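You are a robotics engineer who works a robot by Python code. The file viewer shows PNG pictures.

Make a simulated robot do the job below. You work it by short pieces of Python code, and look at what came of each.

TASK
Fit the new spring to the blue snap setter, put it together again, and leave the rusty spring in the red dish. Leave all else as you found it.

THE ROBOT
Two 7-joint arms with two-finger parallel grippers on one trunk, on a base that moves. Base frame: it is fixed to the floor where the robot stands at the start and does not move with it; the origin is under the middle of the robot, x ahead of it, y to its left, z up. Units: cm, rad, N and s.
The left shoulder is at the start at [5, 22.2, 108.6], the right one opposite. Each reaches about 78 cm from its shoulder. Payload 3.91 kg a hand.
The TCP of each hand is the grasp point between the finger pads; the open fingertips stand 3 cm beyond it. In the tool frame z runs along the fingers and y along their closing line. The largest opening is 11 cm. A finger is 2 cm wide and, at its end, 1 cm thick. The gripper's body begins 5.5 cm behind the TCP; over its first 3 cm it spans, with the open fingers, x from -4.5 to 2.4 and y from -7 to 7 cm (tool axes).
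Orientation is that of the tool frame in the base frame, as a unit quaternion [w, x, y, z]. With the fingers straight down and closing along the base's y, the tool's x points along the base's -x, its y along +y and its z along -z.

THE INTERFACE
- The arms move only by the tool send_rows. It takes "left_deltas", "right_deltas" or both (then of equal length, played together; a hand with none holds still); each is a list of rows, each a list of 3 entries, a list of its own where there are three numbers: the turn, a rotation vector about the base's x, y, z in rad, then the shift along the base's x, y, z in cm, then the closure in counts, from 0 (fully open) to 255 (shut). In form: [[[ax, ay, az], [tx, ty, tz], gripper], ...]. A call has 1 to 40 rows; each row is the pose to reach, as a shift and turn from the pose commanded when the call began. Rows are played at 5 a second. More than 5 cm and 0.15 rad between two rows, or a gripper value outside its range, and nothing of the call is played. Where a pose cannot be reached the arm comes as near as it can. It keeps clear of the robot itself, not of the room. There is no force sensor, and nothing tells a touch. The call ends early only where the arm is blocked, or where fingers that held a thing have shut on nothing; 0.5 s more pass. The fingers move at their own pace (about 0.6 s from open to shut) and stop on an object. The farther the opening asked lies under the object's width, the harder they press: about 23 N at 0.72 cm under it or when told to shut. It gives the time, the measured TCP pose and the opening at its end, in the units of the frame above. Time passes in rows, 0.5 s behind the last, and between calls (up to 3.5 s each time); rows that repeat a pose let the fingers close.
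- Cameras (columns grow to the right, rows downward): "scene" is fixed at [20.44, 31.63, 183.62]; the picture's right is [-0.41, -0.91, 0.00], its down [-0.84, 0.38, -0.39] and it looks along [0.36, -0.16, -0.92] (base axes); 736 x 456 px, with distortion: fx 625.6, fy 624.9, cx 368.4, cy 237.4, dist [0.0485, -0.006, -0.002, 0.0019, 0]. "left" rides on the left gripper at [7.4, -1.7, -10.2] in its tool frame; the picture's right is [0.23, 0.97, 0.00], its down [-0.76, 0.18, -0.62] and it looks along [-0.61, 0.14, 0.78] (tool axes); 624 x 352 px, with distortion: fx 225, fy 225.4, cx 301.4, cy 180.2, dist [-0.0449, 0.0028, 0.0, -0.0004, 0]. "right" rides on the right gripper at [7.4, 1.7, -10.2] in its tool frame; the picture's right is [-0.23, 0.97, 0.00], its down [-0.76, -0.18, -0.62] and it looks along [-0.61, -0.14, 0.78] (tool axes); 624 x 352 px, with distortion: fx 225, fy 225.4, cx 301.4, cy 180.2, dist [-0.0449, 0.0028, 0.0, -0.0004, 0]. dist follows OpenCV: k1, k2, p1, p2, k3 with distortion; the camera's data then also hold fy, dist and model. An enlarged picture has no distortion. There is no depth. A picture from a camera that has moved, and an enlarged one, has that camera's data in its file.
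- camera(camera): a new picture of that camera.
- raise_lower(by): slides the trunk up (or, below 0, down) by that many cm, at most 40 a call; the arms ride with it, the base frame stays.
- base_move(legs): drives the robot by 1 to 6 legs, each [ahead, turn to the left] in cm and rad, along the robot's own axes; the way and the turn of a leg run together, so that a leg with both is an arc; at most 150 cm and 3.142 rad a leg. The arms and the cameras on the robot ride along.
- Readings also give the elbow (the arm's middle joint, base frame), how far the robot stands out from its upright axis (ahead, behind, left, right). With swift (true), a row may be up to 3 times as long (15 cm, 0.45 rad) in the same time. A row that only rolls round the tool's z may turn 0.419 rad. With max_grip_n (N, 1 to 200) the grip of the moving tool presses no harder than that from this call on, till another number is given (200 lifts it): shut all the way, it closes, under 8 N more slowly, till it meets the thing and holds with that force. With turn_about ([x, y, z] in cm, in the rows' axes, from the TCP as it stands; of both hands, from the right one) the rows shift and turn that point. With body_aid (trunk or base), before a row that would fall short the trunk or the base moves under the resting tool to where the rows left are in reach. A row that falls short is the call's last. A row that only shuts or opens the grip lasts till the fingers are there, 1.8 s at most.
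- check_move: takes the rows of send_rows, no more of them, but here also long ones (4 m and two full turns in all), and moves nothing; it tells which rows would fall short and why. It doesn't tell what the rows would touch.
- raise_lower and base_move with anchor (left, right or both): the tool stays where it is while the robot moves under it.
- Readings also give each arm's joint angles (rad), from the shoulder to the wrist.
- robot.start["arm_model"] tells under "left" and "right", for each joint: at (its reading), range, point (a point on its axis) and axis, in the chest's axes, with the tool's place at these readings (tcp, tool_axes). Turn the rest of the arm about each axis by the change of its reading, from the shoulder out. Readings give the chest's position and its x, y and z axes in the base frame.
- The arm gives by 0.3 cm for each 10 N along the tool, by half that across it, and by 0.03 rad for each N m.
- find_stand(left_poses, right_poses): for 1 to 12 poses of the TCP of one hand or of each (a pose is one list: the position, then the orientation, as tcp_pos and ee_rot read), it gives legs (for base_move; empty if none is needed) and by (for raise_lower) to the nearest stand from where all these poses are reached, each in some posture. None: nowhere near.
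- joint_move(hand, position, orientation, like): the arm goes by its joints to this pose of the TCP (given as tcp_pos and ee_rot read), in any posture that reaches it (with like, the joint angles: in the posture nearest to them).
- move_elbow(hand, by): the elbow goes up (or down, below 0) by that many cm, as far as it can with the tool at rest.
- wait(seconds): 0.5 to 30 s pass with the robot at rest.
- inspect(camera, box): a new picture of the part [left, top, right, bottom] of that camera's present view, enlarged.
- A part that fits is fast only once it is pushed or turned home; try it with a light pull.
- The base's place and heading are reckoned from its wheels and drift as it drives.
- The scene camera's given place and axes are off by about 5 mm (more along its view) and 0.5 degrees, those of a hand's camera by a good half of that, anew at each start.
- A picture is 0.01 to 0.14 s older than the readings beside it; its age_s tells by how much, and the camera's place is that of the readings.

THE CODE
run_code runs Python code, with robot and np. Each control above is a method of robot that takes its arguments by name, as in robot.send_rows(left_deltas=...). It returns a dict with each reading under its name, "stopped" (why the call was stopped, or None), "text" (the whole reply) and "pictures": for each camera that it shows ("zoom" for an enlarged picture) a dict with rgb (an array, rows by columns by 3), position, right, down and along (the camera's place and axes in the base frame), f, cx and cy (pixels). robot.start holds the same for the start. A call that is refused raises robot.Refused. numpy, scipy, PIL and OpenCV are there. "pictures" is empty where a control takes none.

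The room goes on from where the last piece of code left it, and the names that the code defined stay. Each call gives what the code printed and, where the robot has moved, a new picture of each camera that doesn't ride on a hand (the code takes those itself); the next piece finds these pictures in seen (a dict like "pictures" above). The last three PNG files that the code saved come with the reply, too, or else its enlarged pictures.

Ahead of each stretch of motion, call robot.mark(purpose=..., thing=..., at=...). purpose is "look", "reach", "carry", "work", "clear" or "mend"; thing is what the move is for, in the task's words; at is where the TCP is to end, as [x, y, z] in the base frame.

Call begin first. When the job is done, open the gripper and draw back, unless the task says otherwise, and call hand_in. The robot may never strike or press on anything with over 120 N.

Request:
begin()

```text
The code runs in /workdir/runs/start0.
time: 0.0
left_tcp_pos: [33.32, 22.93, 114.86]
left_ee_rot: [0.0, -0.001, 1.0, 0.0]
left_opening: 11.03
left_joint angles: [-0.257, 2.367, 0.803, 1.874, 2.428, -1.66, 0.778]
left_elbow: [11.93, 41.93, 129.86]
right_tcp_pos: [38.95, -10.69, 113.23]
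right_ee_rot: [0.0, 0.001, 1.0, 0.0]
right_opening: 10.98
right_joint angles: [1.955, 0.501, -1.267, 1.639, -1.164, 2.011, -1.859]
right_elbow: [29.74, -34.87, 119.33]
trunk travel left (down, up): [-32.8, 15.5]
robot x, y, heading: [0.03, 0.34, 0.004]
stands out: [43.4, 29.3, 49.4, 41.6]
chest position: [-0.01, 0.05, 108.43]
chest axes: [[1.0, 0.0, 0.0], [0.0, 1.0, 0.0], [0.0, 0.0, 1.0]]
at 0 s; pictures: scene
```

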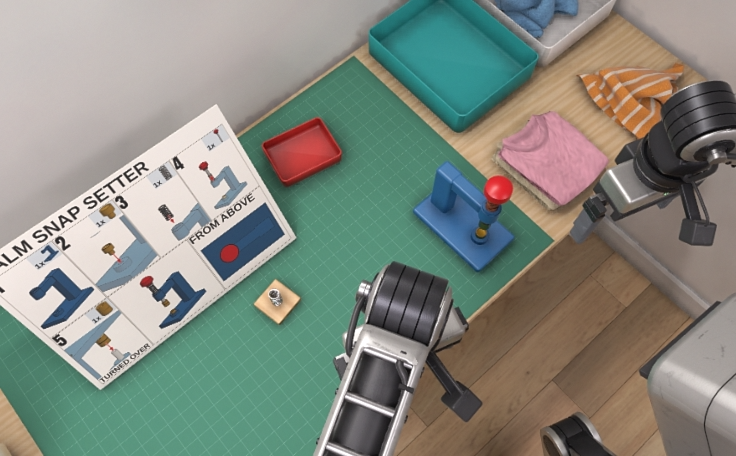

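```python
from PIL import Image
import cv2
def save(p,name,scale=1):
    im=Image.fromarray(p['rgb'].astype(np.uint8))
    if scale!=1: im=im.resize((int(im.width*scale),int(im.height*scale)),Image.LANCZOS)
    im.save(name)
r=robot.inspect(camera='scene',box=[0,90,310,400]); save(r['pictures']['zoom'],'a.png'); print(r['text'], r['pictures']['zoom']['rgb'].shape)
r=robot.inspect(camera='scene',box=[400,150,540,280]); save(r['pictures']['zoom'],'b.png')
r=robot.inspect(camera='scene',box=[240,270,320,330]); save(r['pictures']['zoom'],'c.png')
print(robot.start.keys()); print(robot.start['arm_model'])
print({k:v for k,v in r['pictures']['zoom'].items() if k!='rgb'})
```

```text
1.47 times; it has an f, cx and cy of its own (454, 736, 3)
dict_keys(['stopped', 'text', 'time', 'left_tcp_pos', 'left_ee_rot', 'left_opening', 'left_joint angles', 'left_elbow', 'right_tcp_pos', 'right_ee_rot', 'right_opening', 'right_joint angles', 'right_elbow', 'trunk travel left (down, up)', 'robot x, y, heading', 'stands out', 'chest position', 'chest axes', 'pictures', 'arm_model'])
{'left': {'at': [-0.25604, 2.36702, 0.80233, 1.87379, 2.42688, -1.66033, 0.77911], 'range': [[-1.15192, 2.96706], [-0.40143, 2.56563], [-2.56563, 2.56563], [0.03491, 2.51327], [-2.86234, 2.86234], [-2.00713, 2.00713], [-3.00197, 3.00197]], 'point': [[5.0, 15.78, 0.0], [5.0, 22.22, 0.0], [6.62, 28.47, 6.17], [11.99, 42.01, 21.2], [19.35, 36.6, 23.53], [33.24, 22.9, 25.3], [33.24, 22.9, 19.8]], 'axis': [[0.0, -1.0, 0.0], [0.9674, 0.0, -0.2533], [-0.181, -0.6994, -0.6914], [0.5724, 0.4967, -0.6524], [-0.7093, 0.6991, -0.09], [-0.7019, -0.7122, -0.0004], [-0.0008, 0.0002, 1.0]], 'slides': [False, False, False, False, False, False, False], 'tcp': [33.25, 22.9, 6.3], 'tool_axes': [[-1.0, -0.0011, -0.0008], [-0.0011,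 1.0, -0.0002], [0.0008, -0.0002, -1.0]]}, 'right': {'at': [1.95407, 0.50091, -1.26728, 1.63852, -1.16413, 2.00992, -1.85808], 'range': [[-1.15192, 2.96706], [-0.40143, 2.56563], [-2.56563, 2.56563], [0.03491, 2.51327], [-2.86234, 2.86234], [-2.00713, 2.00713], [-3.00197, 3.00197]], 'point': [[5.0, -15.78, 0.0], [5.0, -22.22, 0.0], [12.26, -26.51, 2.93], [29.84, -34.84, 10.66], [33.87, -27.69, 15.3], [38.92, -10.7, 23.63], [38.91, -10.69, 18.13]], 'axis': [[0.0, -1.0, 0.0], [0.374, 0.0, -0.9274], [0.8135, -0.4802, 0.3281], [-0.49, -0.2622, 0.8314], [0.2574, 0.8677, 0.4254], [-0.9587, 0.2843, 0.0003], [-0.0003, 0.0003, -1.0]], 'slides': [False, False, False, False, False, False, False], 'tcp': [38.91, -10.69, 4.63], 'tool_axes': [[-1.0, 0.0009, 0.0003], [0.0009, 1.0, 0.0003], [-0.0003, 0.0003, -1.0]]}}
{'position': array([ 20.44,  31.63, 183.62]), 'right': array([-0.4083, -0.9129,  0.    ]), 'down': array([-0.8395,  0.3755, -0.3927]), 'along': array([ 0.3585, -0.1603, -0.9196]), 'f': 4735.0, 'cx': 1036.9, 'cy': -247.5, 'age_s': 0.045}
at 0 s; pictures: a.png, b.png, c.png
```

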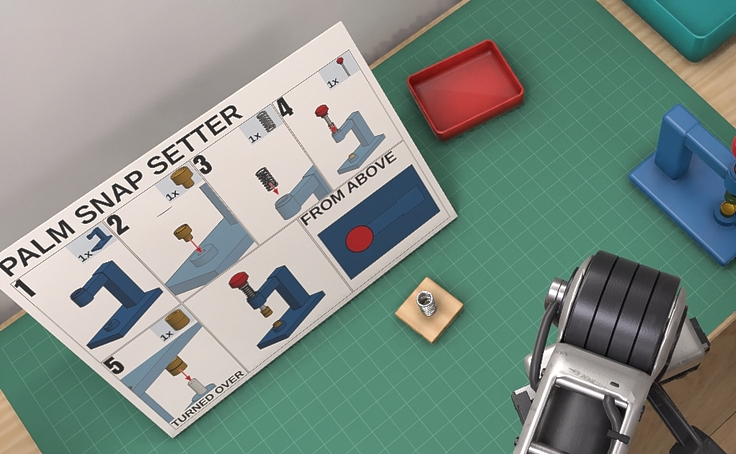

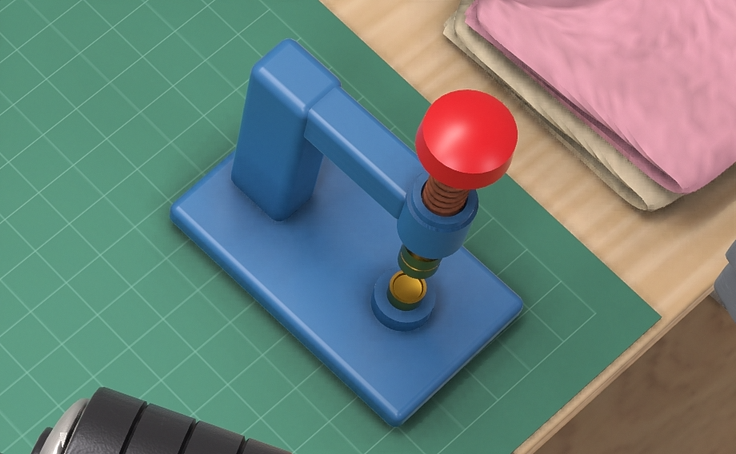

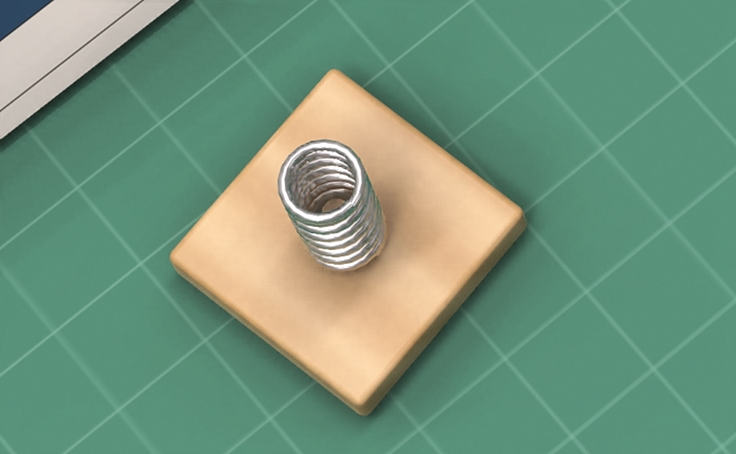

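```python
def zoom(cam,box,name=None):
    r=robot.inspect(camera=cam,box=box); p=r['pictures']['zoom']
    if name: save(p,name)
    return p
p=zoom('scene',[40,290,160,390],'a.png')
p=zoom('scene',[60,195,160,295],'b.png')
p=zoom('scene',[140,120,260,240],'c.png')
```

```text
at 0 s; pictures: a.png, b.png, c.png
```

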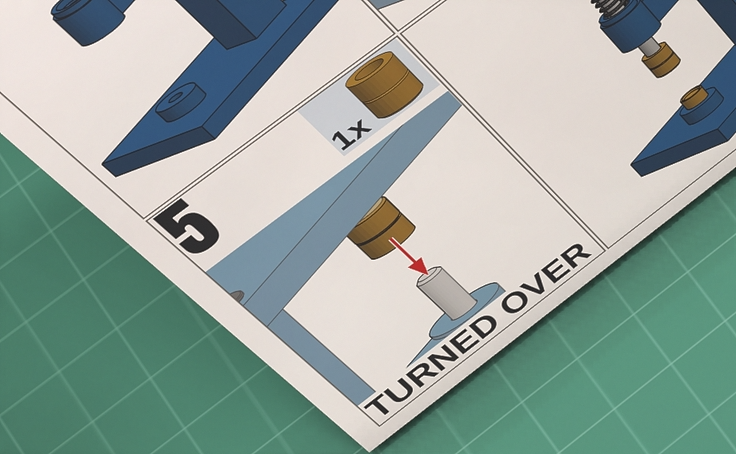

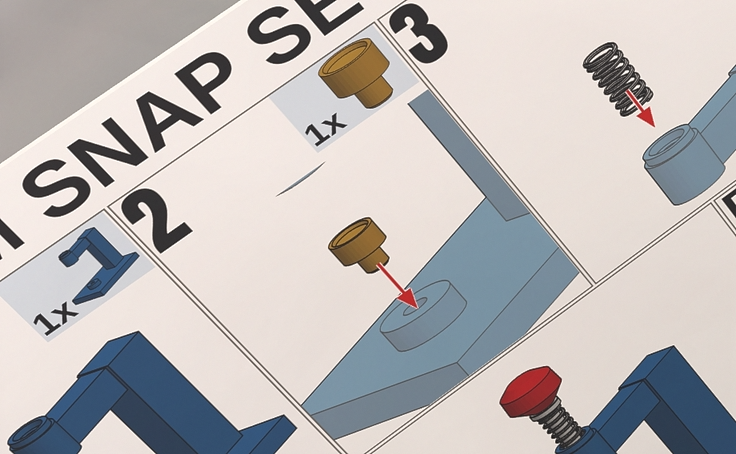

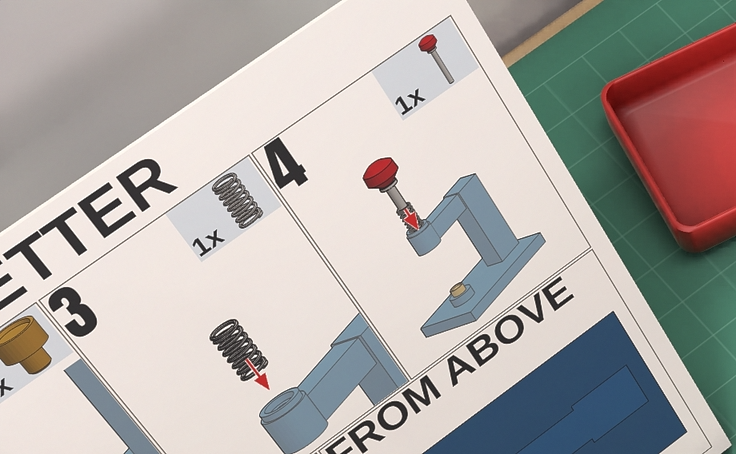

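```python
p=zoom('scene',[120,260,220,340],'a.png')
pl=robot.camera(camera='left')['pictures']['left']; save(pl,'b.png',1.5)
pr=robot.camera(camera='right')['pictures']['right']; save(pr,'c.png',1.5)
print({k:v for k,v in pl.items() if k!='rgb'})
print({k:v for k,v in pr.items() if k!='rgb'})
print({k:v for k,v in robot.start['pictures']['scene'].items() if k!='rgb'})
```

```text
{'position': array([ 25.98,  21.2 , 125.03]), 'right': array([-2.280e-01,  9.737e-01,  4.000e-04]), 'down': array([0.7609, 0.1778, 0.6241]), 'along': array([ 0.6076,  0.1426, -0.7814]), 'f': 225.0, 'cx': 301.4, 'cy': 180.2, 'fy': 225.4, 'dist': array([-0.0449,  0.0028,  0.    , -0.0004,  0.    ]), 'model': 'radial', 'age_s': 0.043}
{'position': array([ 31.55,  -8.82, 123.39]), 'right': array([0.2278, 0.9737, 0.0012]), 'down': array([ 0.7607, -0.1787,  0.624 ]), 'along': array([ 0.6078, -0.1412, -0.7815]), 'f': 225.0, 'cx': 301.4, 'cy': 180.2, 'fy': 225.4, 'dist': array([-0.0449,  0.0028,  0.    , -0.0004,  0.    ]), 'model': 'radial', 'age_s': 0.043}
{'position': array([ 20.44,  31.63, 183.62]), 'right': array([-0.4083, -0.9129,  0.    ]), 'down': array([-0.8395,  0.3755, -0.3927]), 'along': array([ 0.3585, -0.1603, -0.9196]), 'f': 625.6, 'cx': 368.4, 'cy': 237.4, 'fy': 624.9, 'dist': array([ 0.0485, -0.006 , -0.002 ,  0.0019,  0.    ]), 'model': 'radial', 'age_s': 0.045}
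at 0 s; pictures: a.png, b.png, c.png
```

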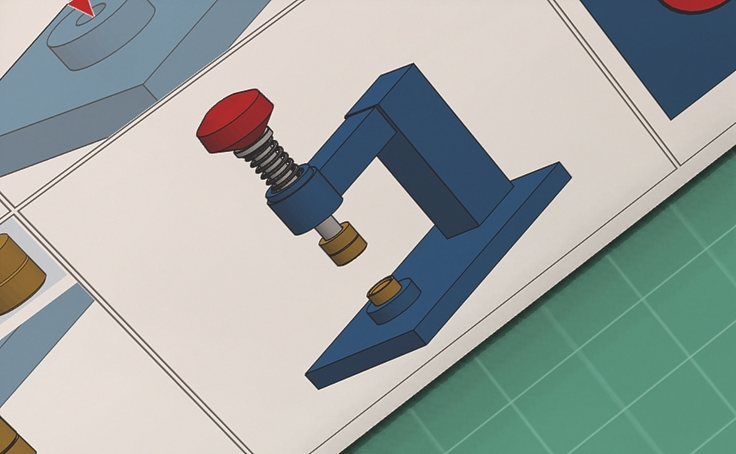

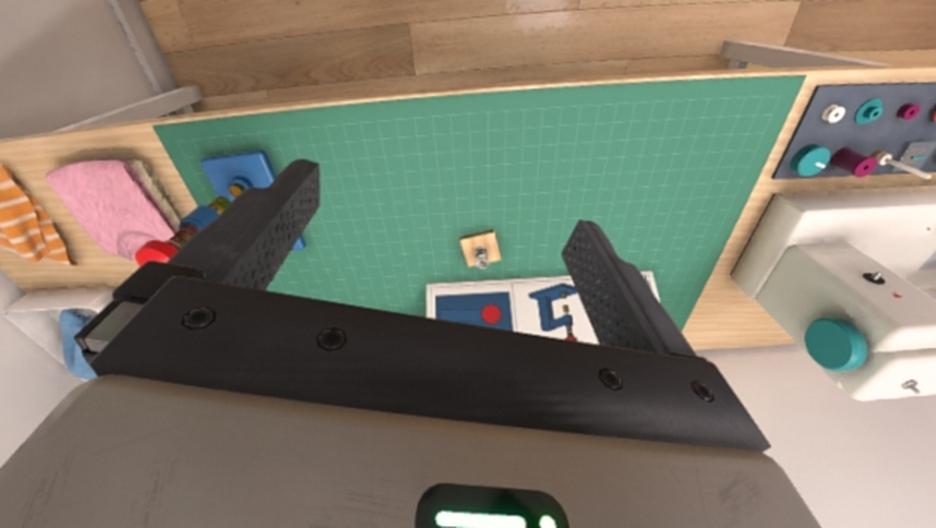

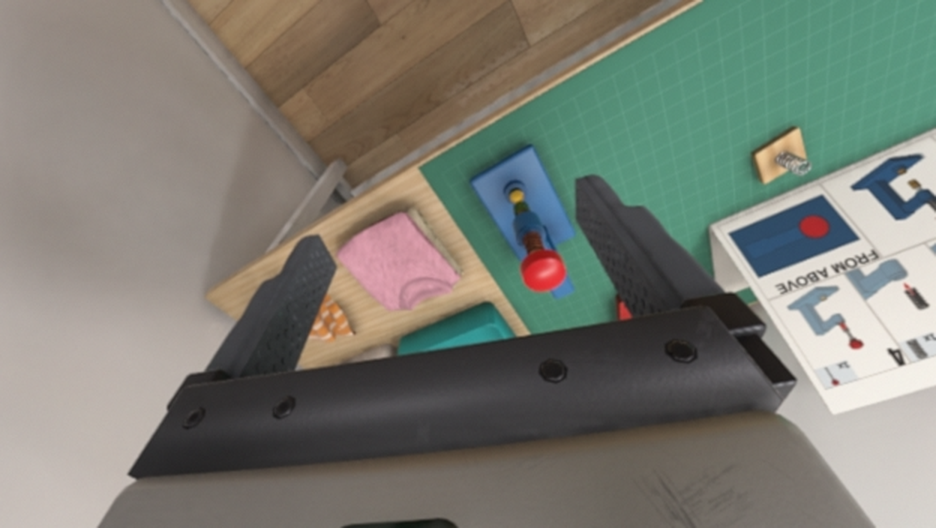

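```python
zs=zoom('scene',[440,170,540,260],'a.png')
zr=zoom('right',[300,85,400,205],'b.png')
zl=zoom('left',[80,90,210,190],'c.png')
for p in (zs,zr,zl): print({k:v for k,v in p.items() if k!='rgb'},p['rgb'].shape)
```

```text
{'position': array([ 20.44,  31.63, 183.62]), 'right': array([-0.4083, -0.9129,  0.    ]), 'down': array([-0.8395,  0.3755, -0.3927]), 'along': array([ 0.3585, -0.1603, -0.9196]), 'f': 3162.6, 'cx': -244.3, 'cy': 340.1, 'age_s': 0.045} (454, 736, 3)
{'position': array([ 31.55,  -8.82, 123.39]), 'right': array([0.2278, 0.9737, 0.0012]), 'down': array([ 0.7607, -0.1787,  0.624 ]), 'along': array([ 0.6078, -0.1412, -0.7815]), 'f': 647.8, 'cx': 169.4, 'cy': 278.2, 'age_s': 0.043} (350, 624, 3)
{'position': array([ 25.98,  21.2 , 125.03]), 'right': array([-2.280e-01,  9.737e-01,  4.000e-04]), 'down': array([0.7609, 0.1778, 0.6241]), 'along': array([ 0.6076,  0.1426, -0.7814]), 'f': 750.2, 'cx': 853.9, 'cy': 316.1, 'age_s': 0.043} (350, 624, 3)
at 0 s; pictures: a.png, b.png, c.png
```

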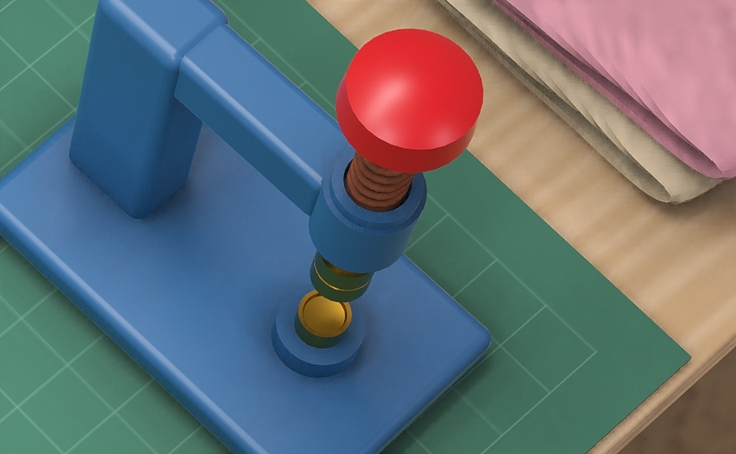

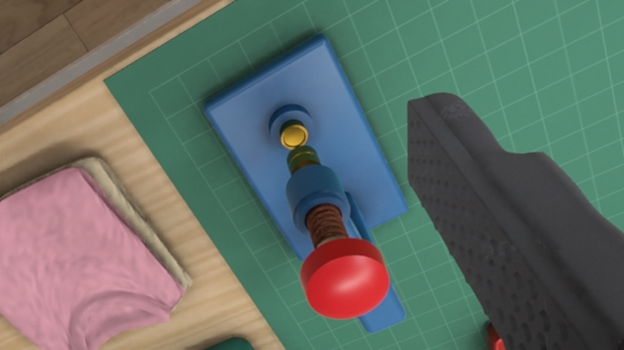

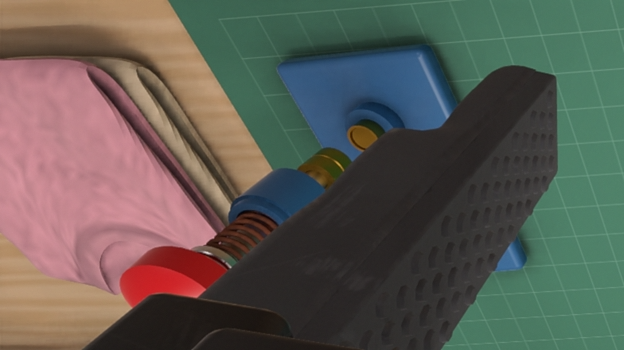

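```python
def ray(p,u,v):
    f=p['f'];fy=p.get('fy',f)
    if 'dist' in p:
        K=np.array([[f,0,p['cx']],[0,fy,p['cy']],[0,0,1.]])
        x,y=cv2.undistortPoints(np.array([[[u,v]]],float),K,np.array(p['dist'],float))[0,0]
    else: x=(u-p['cx'])/f;y=(v-p['cy'])/fy
    d=np.array(p['along'])+x*np.array(p['right'])+y*np.array(p['down'])
    return np.array(p['position'],float),d/np.linalg.norm(d)
def proj(p,X):
    X=np.atleast_2d(X)-p['position']
    c=np.stack([X@p['right'],X@p['down'],X@p['along']],1)
    f=p['f'];fy=p.get('fy',f)
    K=np.array([[f,0,p['cx']],[0,fy,p['cy']],[0,0,1.]])
    return cv2.projectPoints(c,np.zeros(3),np.zeros(3),K,np.array(p.get('dist',np.zeros(5)),float))[0][:,0]
def tri(obs):
    A=np.zeros((3,3));b=np.zeros(3);R=[]
    for p,u,v in obs:
        o,d=ray(p,u,v);M=np.eye(3)-np.outer(d,d);A+=M;b+=M@o;R.append((o,M))
    X=np.linalg.solve(A,b)
    return X.round(2),[round(float(np.linalg.norm(M@(X-o))),2) for o,M in R]
def onz(p,u,v,z):
    o,d=ray(p,u,v);return (o+d*(z-o[2])/d[2]).round(2)
print('lower die',tri([(zs,325,313),(zr,293.5,135),(zl,361,137)]))
print('lower die s-r',tri([(zs,325,313),(zr,293.5,135)]))
print('lower die l-r',tri([(zl,361,137),(zr,293.5,135)]))
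print('corner near right',tri([(zs,491,338),(zr,205,107),(zl,279,65)]))
print('mat corner',tri([(zs,691,357),(zr,104,80)]))
print('knob',tri([(zs,413,88),(zr,346,283)]))
zs2=zoom('scene',[400,150,540,280])
print('corner near left',tri([(zs2,396,421),(zr,323,37),(zl,428,47)]))
print('corner far left',tri([(zs2,172,210),(zr,406,211),(zl,523,269)]))
ss=zoom('scene',[240,270,320,330],'a.png')
sr=zoom('right',[490,75,560,135],'b.png')
sl=zoom('left',[290,140,350,195],'c.png')
```

```text
lower die (array([53.57, -4.9 , 80.69]), [0.42, 0.39, 0.34])
lower die s-r (array([53.12, -4.9 , 81.88]), [0.24, 0.24])
lower die l-r (array([54.03, -4.87, 80.13]), [0.24, 0.24])
corner near right (array([ 51.21, -10.82,  77.91]), [0.57, 0.46, 0.4])
mat corner (array([ 47.2 , -17.08,  79.18]), [0.35, 0.35])
knob (array([53.14, -4.84, 98.48]), [0.07, 0.07])
corner near left (array([48.24, -1.8 , 77.29]), [0.57, 0.5, 0.47])
corner far left (array([63.55,  3.69, 78.41]), [0.58, 0.49, 0.56])
at 0 s; pictures: a.png, b.png, c.png
```

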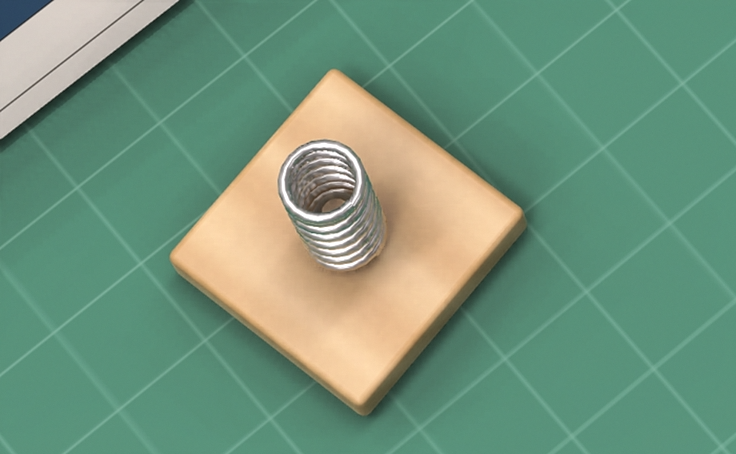

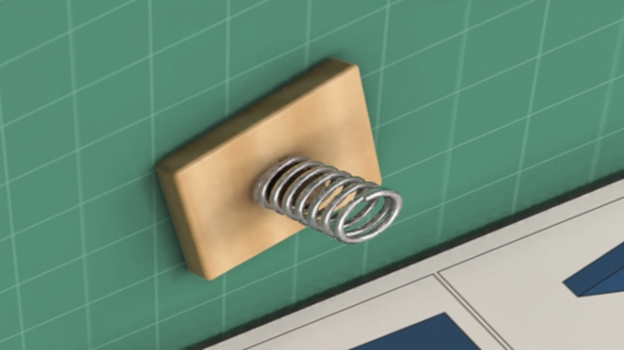

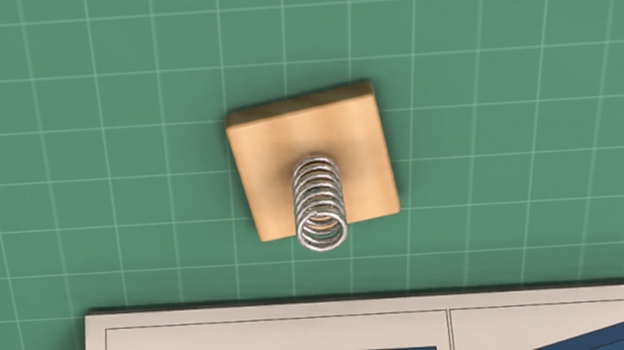

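```python
print('spring top',tri([(ss,321,181),(sr,368,213),(sl,322,230)]), tri([(sr,368,213),(sl,322,230)]))
print('block c near-right',tri([(ss,524,213),(sr,174,174),(sl,227,129)]),tri([(sr,174,174),(sl,227,129)]))
print('block c near-left',tri([(ss,364,408),(sr,357,67),(sl,373,94)]),tri([(sr,357,67),(sl,373,94)]))
print('block c far-right',tri([(ss,334,70),(sr,208,280),(sl,262,241)]),tri([(sr,208,280),(sl,262,241)]))
print('block c far-left',tri([(ss,171,258),(sl,399,211)]))
S=robot.start['pictures']['scene']
for n,uv in dict(d1=(262,147),d2=(320,118),d3=(342,152),d4=(286,184)).items(): print(n,onz(S,*uv,80))
for n,uv in dict(m1=(553,241),m2=(356,56),e=(465,323),card1=(296,238),card2=(102,389)).items(): print(n,onz(S,*uv,77))
p=zoom('scene',[250,105,350,195],'a.png')
p=zoom('scene',[465,195,505,245],'b.png')
p=zoom('left',[110,110,170,170],'c.png')
```

```text
spring top (array([57.26, 33.15, 81.86]), [0.3, 0.25, 0.42]) (array([57.93, 33.84, 80.98]), [0.08, 0.08])
block c near-right (array([56.14, 29.18, 77.94]), [0.4, 0.38, 0.47]) (array([56.93, 29.87, 76.87]), [0.15, 0.15])
block c near-left (array([53.29, 34.24, 78.03]), [0.4, 0.44, 0.48]) (array([54.07, 35.1 , 76.86]), [0.19, 0.19])
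block c far-right (array([61.19, 31.95, 77.99]), [0.35, 0.35, 0.46]) (array([62.08, 32.69, 76.92]), [0.13, 0.13])
block c far-left (array([57.52, 36.84, 79.41]), [0.21, 0.21])
d1 [86.35 24.49 80.  ]
d2 [87.9  11.84 80.  ]
d3 [79.1  10.93 80.  ]
d4 [77.02 23.19 80.  ]
m1 [ 47.47 -17.63  77.  ]
m2 [100.97  -1.5   77.  ]
e [40.24  4.3  77.  ]
card1 [67.37 25.34 77.  ]
card2 [55.   64.85 77.  ]
at 0 s; pictures: a.png, b.png, c.png
```

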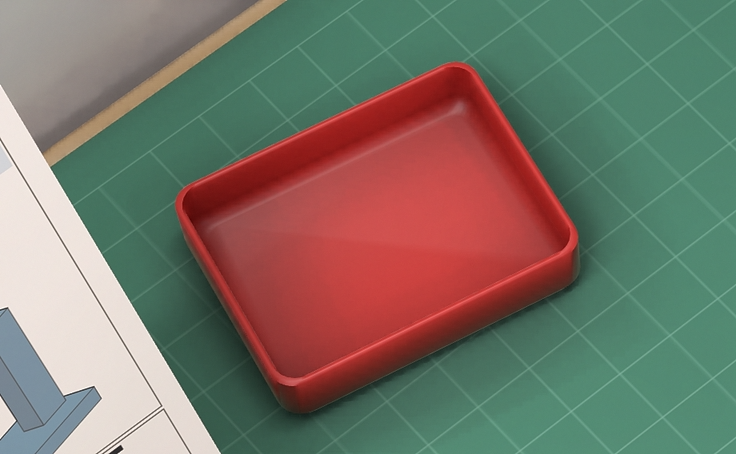

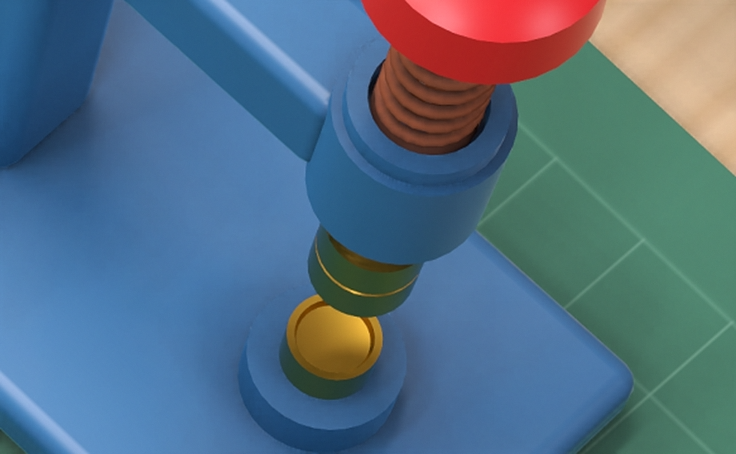

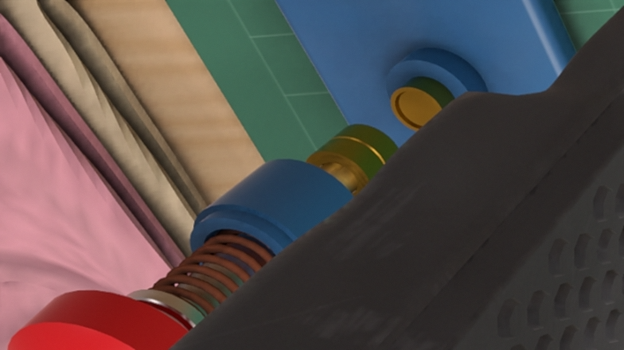

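```python
from scipy.spatial.transform import Rotation as Rot
from scipy.optimize import least_squares
def rect(p,z,x0,x1,y0,y1,res=0.05,ang=0,org=(0,0)):
    xs=np.arange(x1,x0,-res);ys=np.arange(y1,y0,-res)
    Y,X=np.meshgrid(ys,xs)
    c,s=np.cos(ang),np.sin(ang)
    P=np.stack([org[0]+c*X-s*Y,org[1]+s*X+c*Y,np.full_like(X,z)],-1).reshape(-1,3)
    uv=projf(p,P).reshape(X.shape+(2,)).astype(np.float32)
    return cv2.remap(p['rgb'].astype(np.uint8),uv[...,0],uv[...,1],cv2.INTER_CUBIC)
def projf(p,X):
    X=np.atleast_2d(X)-p['position']
    z=X@p['along'];x=X@p['right']/z;y=X@p['down']/z
    if 'dist' in p:
        k1,k2,p1,p2,k3=p['dist'];r2=x*x+y*y;k=1+k1*r2+k2*r2*r2
        x,y=x*k+2*p1*x*y+p2*(r2+2*x*x),y*k+p1*(r2+2*y*y)+2*p2*x*y
    return np.stack([p['f']*x+p['cx'],p.get('fy',p['f'])*y+p['cy']],1)
gl=zoom('left',[90,40,400,215]); gr=zoom('right',[270,0,624,200]); gs=zoom('scene',[200,100,570,330])
ims=[rect(p,76,-3,33,-3,60,0.07,np.radians(18),(48,-17.6)) for p in (gl,gr,gs)]
for im,n in zip(ims,'abc'): Image.fromarray(im).save(n+'.png')
```

```text
at 0 s; pictures: a.png, b.png, c.png
```

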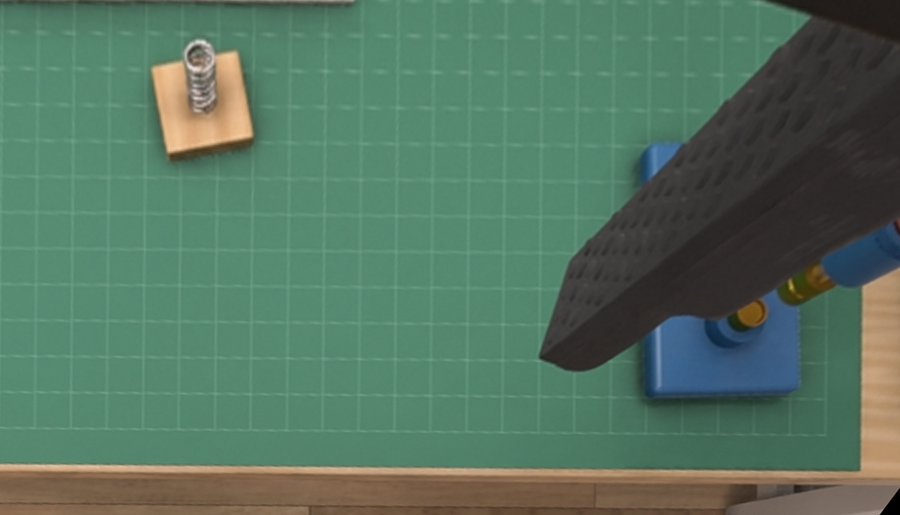

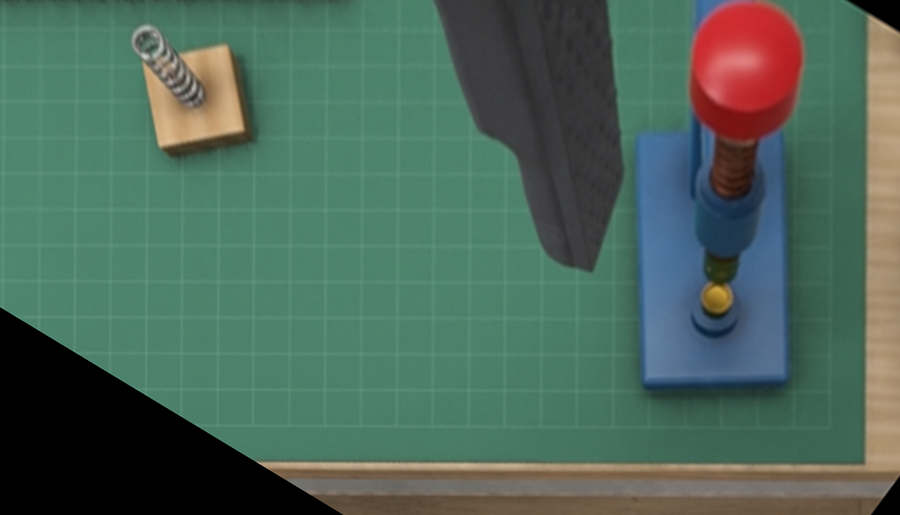

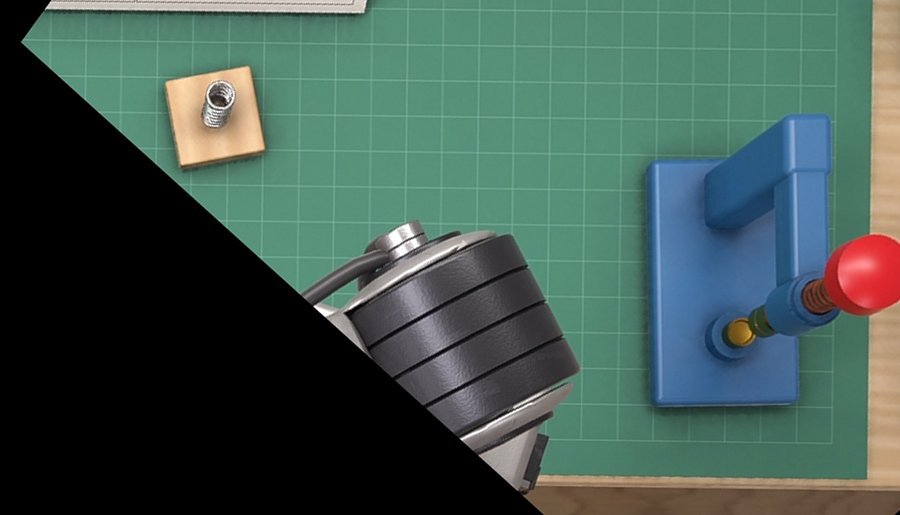

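```python
from scipy import ndimage as ndi
def Rcam(p): return np.stack([p['right'],p['down'],p['along']],1)
def withpose(p,R,t):
    q=dict(p);q['position']=np.array(t);q['right']=R[:,0];q['down']=R[:,1];q['along']=R[:,2];return q
def Rz(a): return Rot.from_rotvec([0,0,a]).as_matrix()
def tomat(p,M):
    R=Rz(M[3]).T;return withpose(p,R@Rcam(p),R@(p['position']-np.array(M[:3])))
def gridpts(q,rad=0.9,thr=0.55):
    img=q['rgb'].astype(np.float32);H,W=img.shape[:2];out=[]
    res=0.04;n=int((rad+0.8)/res);a=np.arange(-n,n+1)*res;X,Y=np.meshgrid(a,a,indexing='ij')
    m=int(0.8/res);b=np.arange(-m,m+1)*res;g=np.exp(-b**2/(2*0.07**2));T=np.maximum(g[:,None],g[None,:]).astype(np.float32)
    for i in range(2,21):
      for j in range(2,34):
        P=np.stack([X+2.5*i,Y+2.5*j,0*X],-1).reshape(-1,3)
        if (P[0]-q['position'])@q['along']<3: continue
        c=projf(q,P[[0,2*n,-1,-2*n-1]])
        if c.min()<1 or c[:,0].max()>W-2 or c[:,1].max()>H-2: continue
        uv=projf(q,P).reshape(X.shape+(2,)).astype(np.float32)
        w=cv2.remap(img,uv[...,0],uv[...,1],cv2.INTER_CUBIC)
        green=(w[...,1]>w[...,0]+18)&(w[...,1]>w[...,2]+6)
        if green.mean()<0.995: continue
        s=cv2.matchTemplate(w.mean(2).astype(np.float32),T,cv2.TM_CCOEFF_NORMED)
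        k=np.unravel_index(s.argmax(),s.shape)
        if s[k]<thr or min(k)<1 or max(k)>s.shape[0]-2: continue
        d=[]
        for ax in (0,1):
            e=np.eye(2,dtype=int)[ax];l,r=s[tuple(np.array(k)-e)],s[tuple(np.array(k)+e)]
            d.append((k[ax]+0.5*(l-r)/(l+r-2*s[k])-(n-m))*res)
        out.append([2.5*i,2.5*j,0,*projf(q,[2.5*i+d[0],2.5*j+d[1],0])[0]])
    return np.array(out).reshape(-1,5)
def pert(q,x): return withpose(q,Rcam(q)@Rot.from_rotvec(x[:3]).as_matrix(),q['position']+Rcam(q)@x[3:6])
def fitcam(ps,M):
    qs=[tomat(p,M) for p in ps]
    for rad in (1.1,0.3):
        G=[gridpts(q,rad) for q in qs]
        f=lambda x: np.concatenate([((projf(pert(q,x),g[:,:3])-g[:,3:])).ravel() for q,g in zip(qs,G) if len(g)])
        s=least_squares(f,np.zeros(6),loss='cauchy',f_scale=0.7 if rad<1 else 3)
        qs=[pert(q,s.x) for q in qs]
    print('n',[len(g) for g in G],'med res',np.median(abs(s.fun)).round(3))
    return qs,G
M0=[48,-17.6,76,np.radians(18)]
PL=[zoom('left',b) for b in ([200,50,380,150],[360,45,540,145],[190,125,370,225],[350,130,530,230])]
PR=[zoom('right',b) for b in ([270,60,420,160],[380,10,560,110],[400,80,580,180],[460,0,624,100])]
PS=[zoom('scene',b) for b in ([240,50,460,190],[230,170,450,310],[400,150,560,300],[30,320,250,456],[150,300,370,456])]
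CAL=[]
for n,ps,M in (('left',PL,M0),('right',PR,M0),('scene',PS,[47.6,-18.5,76,np.radians(18)])):
    qs,G=fitcam(ps,M); q=qs[0];p=ps[0]
    R=Rcam(p)@Rcam(q).T;t=p['position']-R@q['position']
    print(n,'mat in base',t.round(2),np.degrees(Rot.from_matrix(R).as_rotvec()).round(2),'cam in mat',q['position'].round(2))
    CAL.append((n,ps,qs,G))
```

```text
n [85, 68, 121, 50] med res 0.084
left mat in base [ 47.98 -17.58  76.33] [ 0.05 -0.06 17.5 ] cam in mat [-9.25 43.63 48.68]
n [23, 72, 58, 84] med res 0.145
right mat in base [ 48.5  -17.84  76.65] [-0.37 -0.08 17.68] cam in mat [-13.39  13.44  46.83]
n [52, 89, 44, 72, 104] med res 0.154
scene mat in base [ 47.62 -18.32  76.27] [-0.24  0.21 17.21] cam in mat [-11.64  55.38 107.51]
at 0 s; pictures: 034_zoom.png, 035_zoom.png, 036_zoom.png
```

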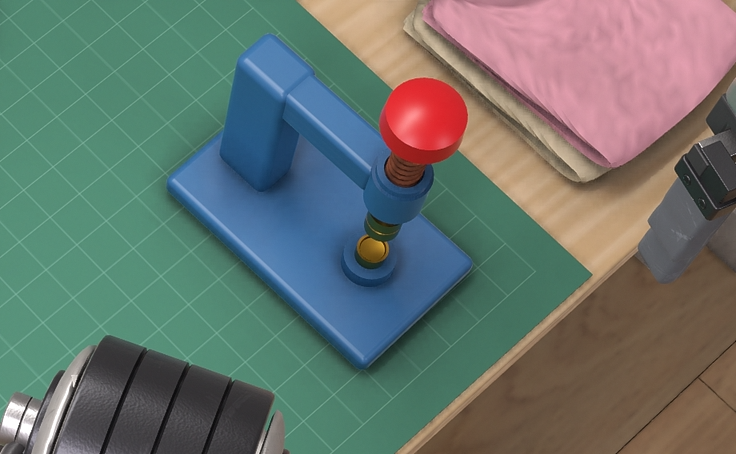

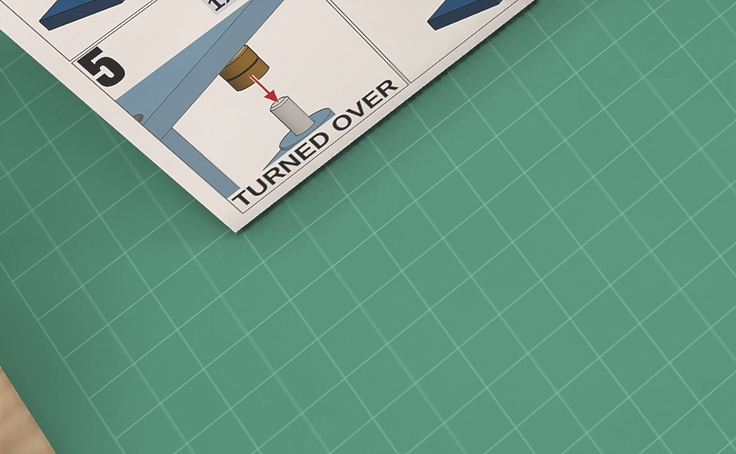

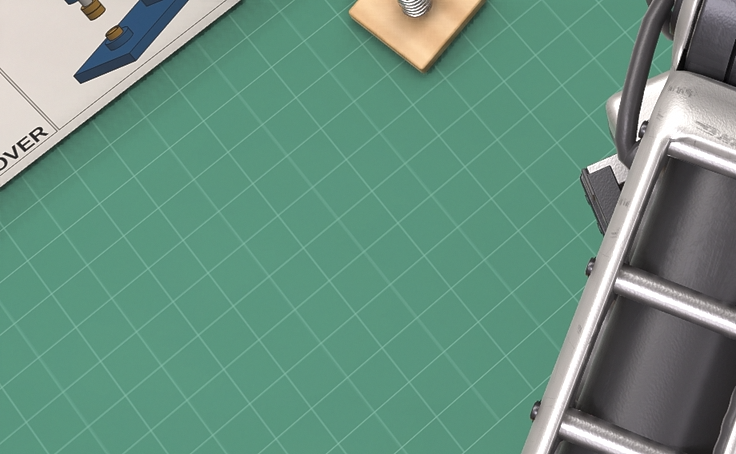

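```python
POSE0={n:(Rcam(qs[0]),qs[0]['position']) for n,ps,qs,G in CAL}
mS=lambda p:withpose(p,*POSE0['scene']); mL=lambda p:withpose(p,*POSE0['left']); mR=lambda p:withpose(p,*POSE0['right'])
Zs,Zr,Zl,Zs2=mS(zs),mR(zr),mL(zl),mS(zs2); Ss,Sr,Sl=mS(ss),mR(sr),mL(sl)
print('lower die',tri([(Zs,325,313),(Zr,293.5,135),(Zl,361,137)]))
print('corner near right',tri([(Zs,491,338),(Zr,205,107),(Zl,279,65)]))
print('knob',tri([(Zs,413,88),(Zr,346,283)]))
print('corner near left',tri([(Zs2,396,421),(Zr,323,37),(Zl,428,47)]))
print('corner far left',tri([(Zs2,172,210),(Zr,406,211),(Zl,523,269)]))
print('spring top',tri([(Ss,321,181),(Sr,368,213),(Sl,322,230)]))
print('block c near-right',tri([(Ss,524,213),(Sr,174,174),(Sl,227,129)]))
print('block c near-left',tri([(Ss,364,408),(Sr,357,67),(Sl,373,94)]))
print('block c far-right',tri([(Ss,334,70),(Sr,208,280),(Sl,262,241)]))
def circ(c,r,n=90,R=np.eye(3)):
    a=np.linspace(0,2*np.pi,n);return np.array(c)+np.stack([r*np.cos(a),r*np.sin(a),0*a],1)@R.T
def over(p,curves,name,scale=1.5,dots=True):
    im=cv2.resize(p['rgb'].astype(np.uint8),None,fx=scale,fy=scale,interpolation=cv2.INTER_CUBIC)
    cols=[(255,255,0),(0,255,255),(255,0,255),(255,255,255)]
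    for k,c in enumerate(curves):
        uv=(projf(p,c)+0.5)*scale-0.5
        for u,v in uv:
            if 0<=u<im.shape[1]-1 and 0<=v<im.shape[0]-1: im[int(round(v)),int(round(u))]=cols[k%4]
    Image.fromarray(im).save(name)
As=mS(zoom('scene',[460,172,525,250]));Ar=mR(zoom('right',[330,115,385,200]));Al=mL(zoom('left',[90,110,180,180]))
ax=(9.45,10.45)
prof=[(1.5,1.75),(2.5,1.75),(3.6,0.95),(7,1.05),(8.8,1.05),(11,1.9),(14.5,1.9),(15,1.65),(20,2.25),(21.3,2.25)]
for p,n in zip((As,Ar,Al),'abc'): over(p,[circ((*ax,z),r,200) for z,r in prof],n+'.png')
```

```text
lower die (array([ 9.29, 10.62,  4.  ]), [0.07, 0.05, 0.05])
corner near right (array([5.2 , 5.73, 1.34]), [0.07, 0.04, 0.04])
knob (array([ 9.41, 10.6 , 20.89]), [0.09, 0.09])
corner near left (array([ 5.07, 15.25,  0.74]), [0.13, 0.08, 0.13])
corner far left (array([21.6 , 15.78,  1.48]), [0.18, 0.12, 0.16])
spring top (array([24.45, 46.03,  5.08]), [0.03, 0.06, 0.04])
block c near-right (array([22.16, 42.55,  1.14]), [0.07, 0.06, 0.06])
block c near-left (array([20.94, 48.28,  1.25]), [0.1, 0.13, 0.06])
block c far-right (array([27.9 , 43.7 ,  1.14]), [0.05, 0.04, 0.04])
at 0 s; pictures: a.png, b.png, c.png
```

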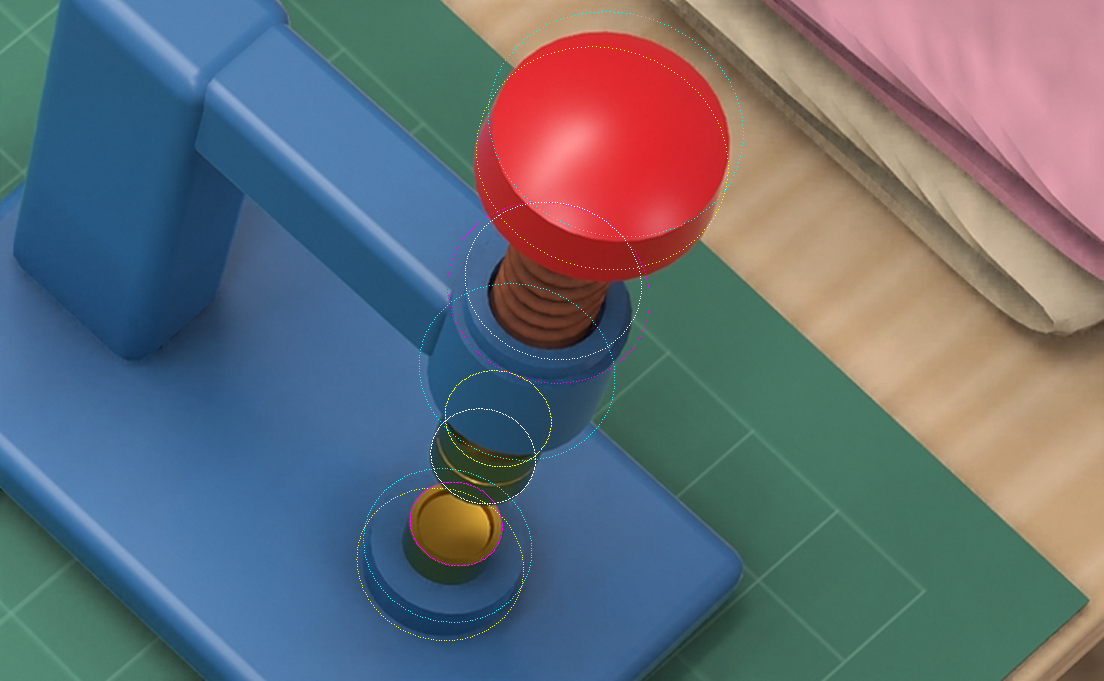

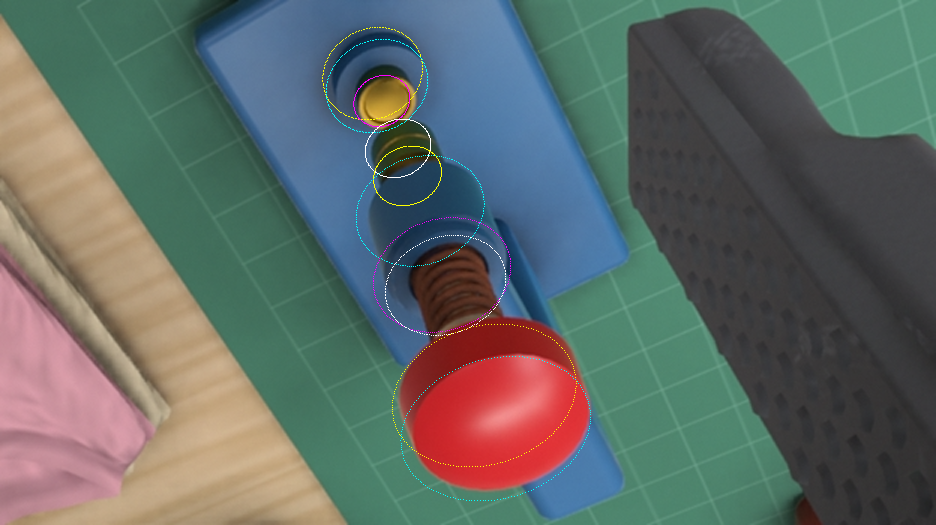

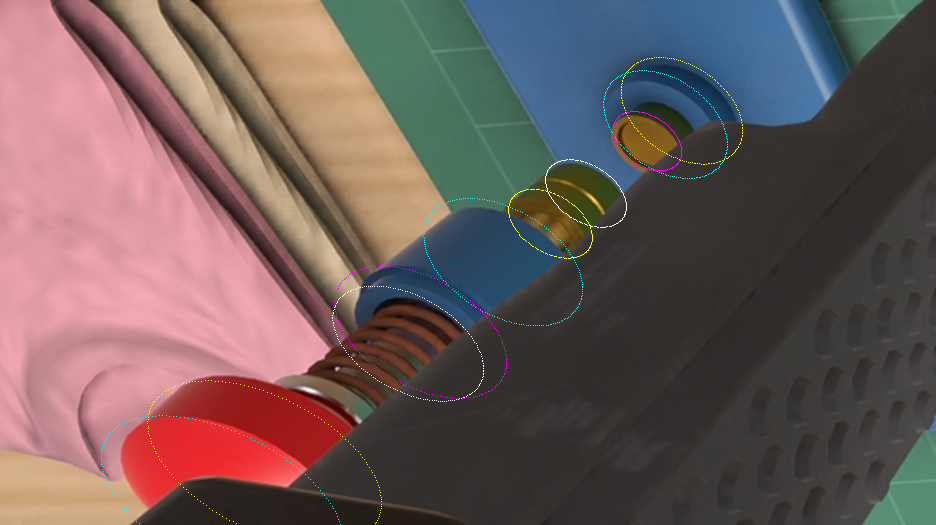

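```python
def hz(p,u,v,z,sc=1.5):
    o,d=ray(p,(u+.5)/sc-.5,(v+.5)/sc-.5);return o+d*(z-o[2])/d[2]
E={
'anvil':(3.9,.9,[(As,411,521),(As,501,527),(As,457,566),(As,425,553),(As,490,553),(Ar,360,103),(Ar,415,100),(Ar,387,76),(Al,612,135),(Al,635,114),(Al,676,145)]),
'knobtop':(21,2.15,[(As,605,32),(As,730,140),(As,612,240),(As,490,125),(As,520,200),(As,700,207),(Ar,515,354),(Ar,590,412),(Ar,413,430),(Ar,450,372),(Al,170,418),(Al,250,440),(Al,122,455)]),
'knobbot':(19.6,2.2,[(As,605,280),(As,476,165),(As,520,249),(As,690,255),(Ar,500,317),(Ar,440,337),(Ar,560,336),(Al,220,376),(Al,290,391),(Al,340,425)]),
'diebot':(7,1,[(As,487,503),(As,445,486),(As,523,489),(Ar,402,120),(Ar,425,133),(Al,575,164),(Al,610,178)]),
'diering':(7.9,1,[(As,490,485),(As,450,467),(As,525,473),(Al,565,179),(Al,595,195),(Ar,402,136)]),
'dietop':(8.8,1,[(As,500,463),(As,460,446),(Al,540,193),(Al,575,208)]),
'guidebot':(11,1.75,[(As,525,456),(As,460,433),(As,585,438),(As,429,375),(Al,470,208),(Al,540,226),(Al,565,250),(Ar,425,161),(Ar,385,179),(Ar,470,177)]),
'guidetop':(14.2,1.6,[(As,548,370),(As,490,349),(As,605,351),(Al,400,285),(Al,450,294),(Al,370,294)]),
'pocket':(14.2,1.05,[(As,548,348),(As,489,295),(As,607,305),(As,505,331),(Ar,411,282),(Ar,488,265),(Ar,452,243),(Al,410,299),(Al,455,316)]),
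}
def ff(x):
    r=[]
    for k,(n,(z,rr,pts)) in enumerate(E.items()):
        z,rr=x[2+2*k:4+2*k]
        for p,u,v in pts: r.append(np.linalg.norm(hz(p,u,v,z)[:2]-x[:2])-rr)
    return r
s=least_squares(ff,[9.35,10.6]+[a for v in E.values() for a in v[:2]])
print(s.x[:2].round(3),np.std(s.fun))
for k,n in enumerate(E): print(n,s.x[2+2*k:4+2*k].round(2))
ax=s.x[:2];prof=s.x[2:].reshape(-1,2)
for p,n in zip((As,Ar,Al),'abc'): over(p,[circ((*ax,z),r,200) for z,r in prof],n+'.png')
Ds=mS(zoom('scene',[250,105,350,195]))
for z in (2,2.5,3): print(z,[hz(Ds,u,v,z,1).round(1) for u,v in((283,390),(583,243),(463,57),(172,195))])
print([hz(Ds,u,v,0,1).round(1) for u,v in((293,418),(583,280))])
Sm=mS(S)
print('card',hz(Sm,296,238,0,1),hz(Sm,102,389,0,1))
for z in (10,15,20,25): print(hz(Sm,218,104,z,1))
```

```text
[ 9.35  10.658] 0.051948851497467384
anvil [4.02 0.92]
knobtop [21.28  2.08]
knobbot [19.96  2.22]
diebot [7.13 0.88]
diering [8.12 0.94]
dietop [8.83 0.8 ]
guidebot [11.07  1.63]
guidetop [14.45  1.38]
pocket [14.71  1.08]
2 [array([42. , 30.6,  2. ]), array([39.4, 18. ,  2. ]), array([49. , 16.1,  2. ]), array([51.6, 28.6,  2. ])]
2.5 [array([41.7, 30.8,  2.5]), array([39.1, 18.2,  2.5]), array([48.7, 16.3,  2.5]), array([51.3, 28.7,  2.5])]
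3 [array([41.5, 30.9,  3. ]), array([38.9, 18.4,  3. ]), array([48.4, 16.5,  3. ]), array([51. , 28.8,  3. ])]
[array([41.8, 30.6,  0. ]), array([39.1, 18.4,  0. ])]
card [32.18266615 35.68010539  0.        ] [32.11338218 77.50302508  0.        ]
[58.84966188 31.40260281 10.        ]
[55.23479092 32.63225032 15.        ]
[51.61991996 33.86189783 20.        ]
[48.005049   35.09154535 25.        ]
at 0 s; pictures: a.png, b.png, c.png
```

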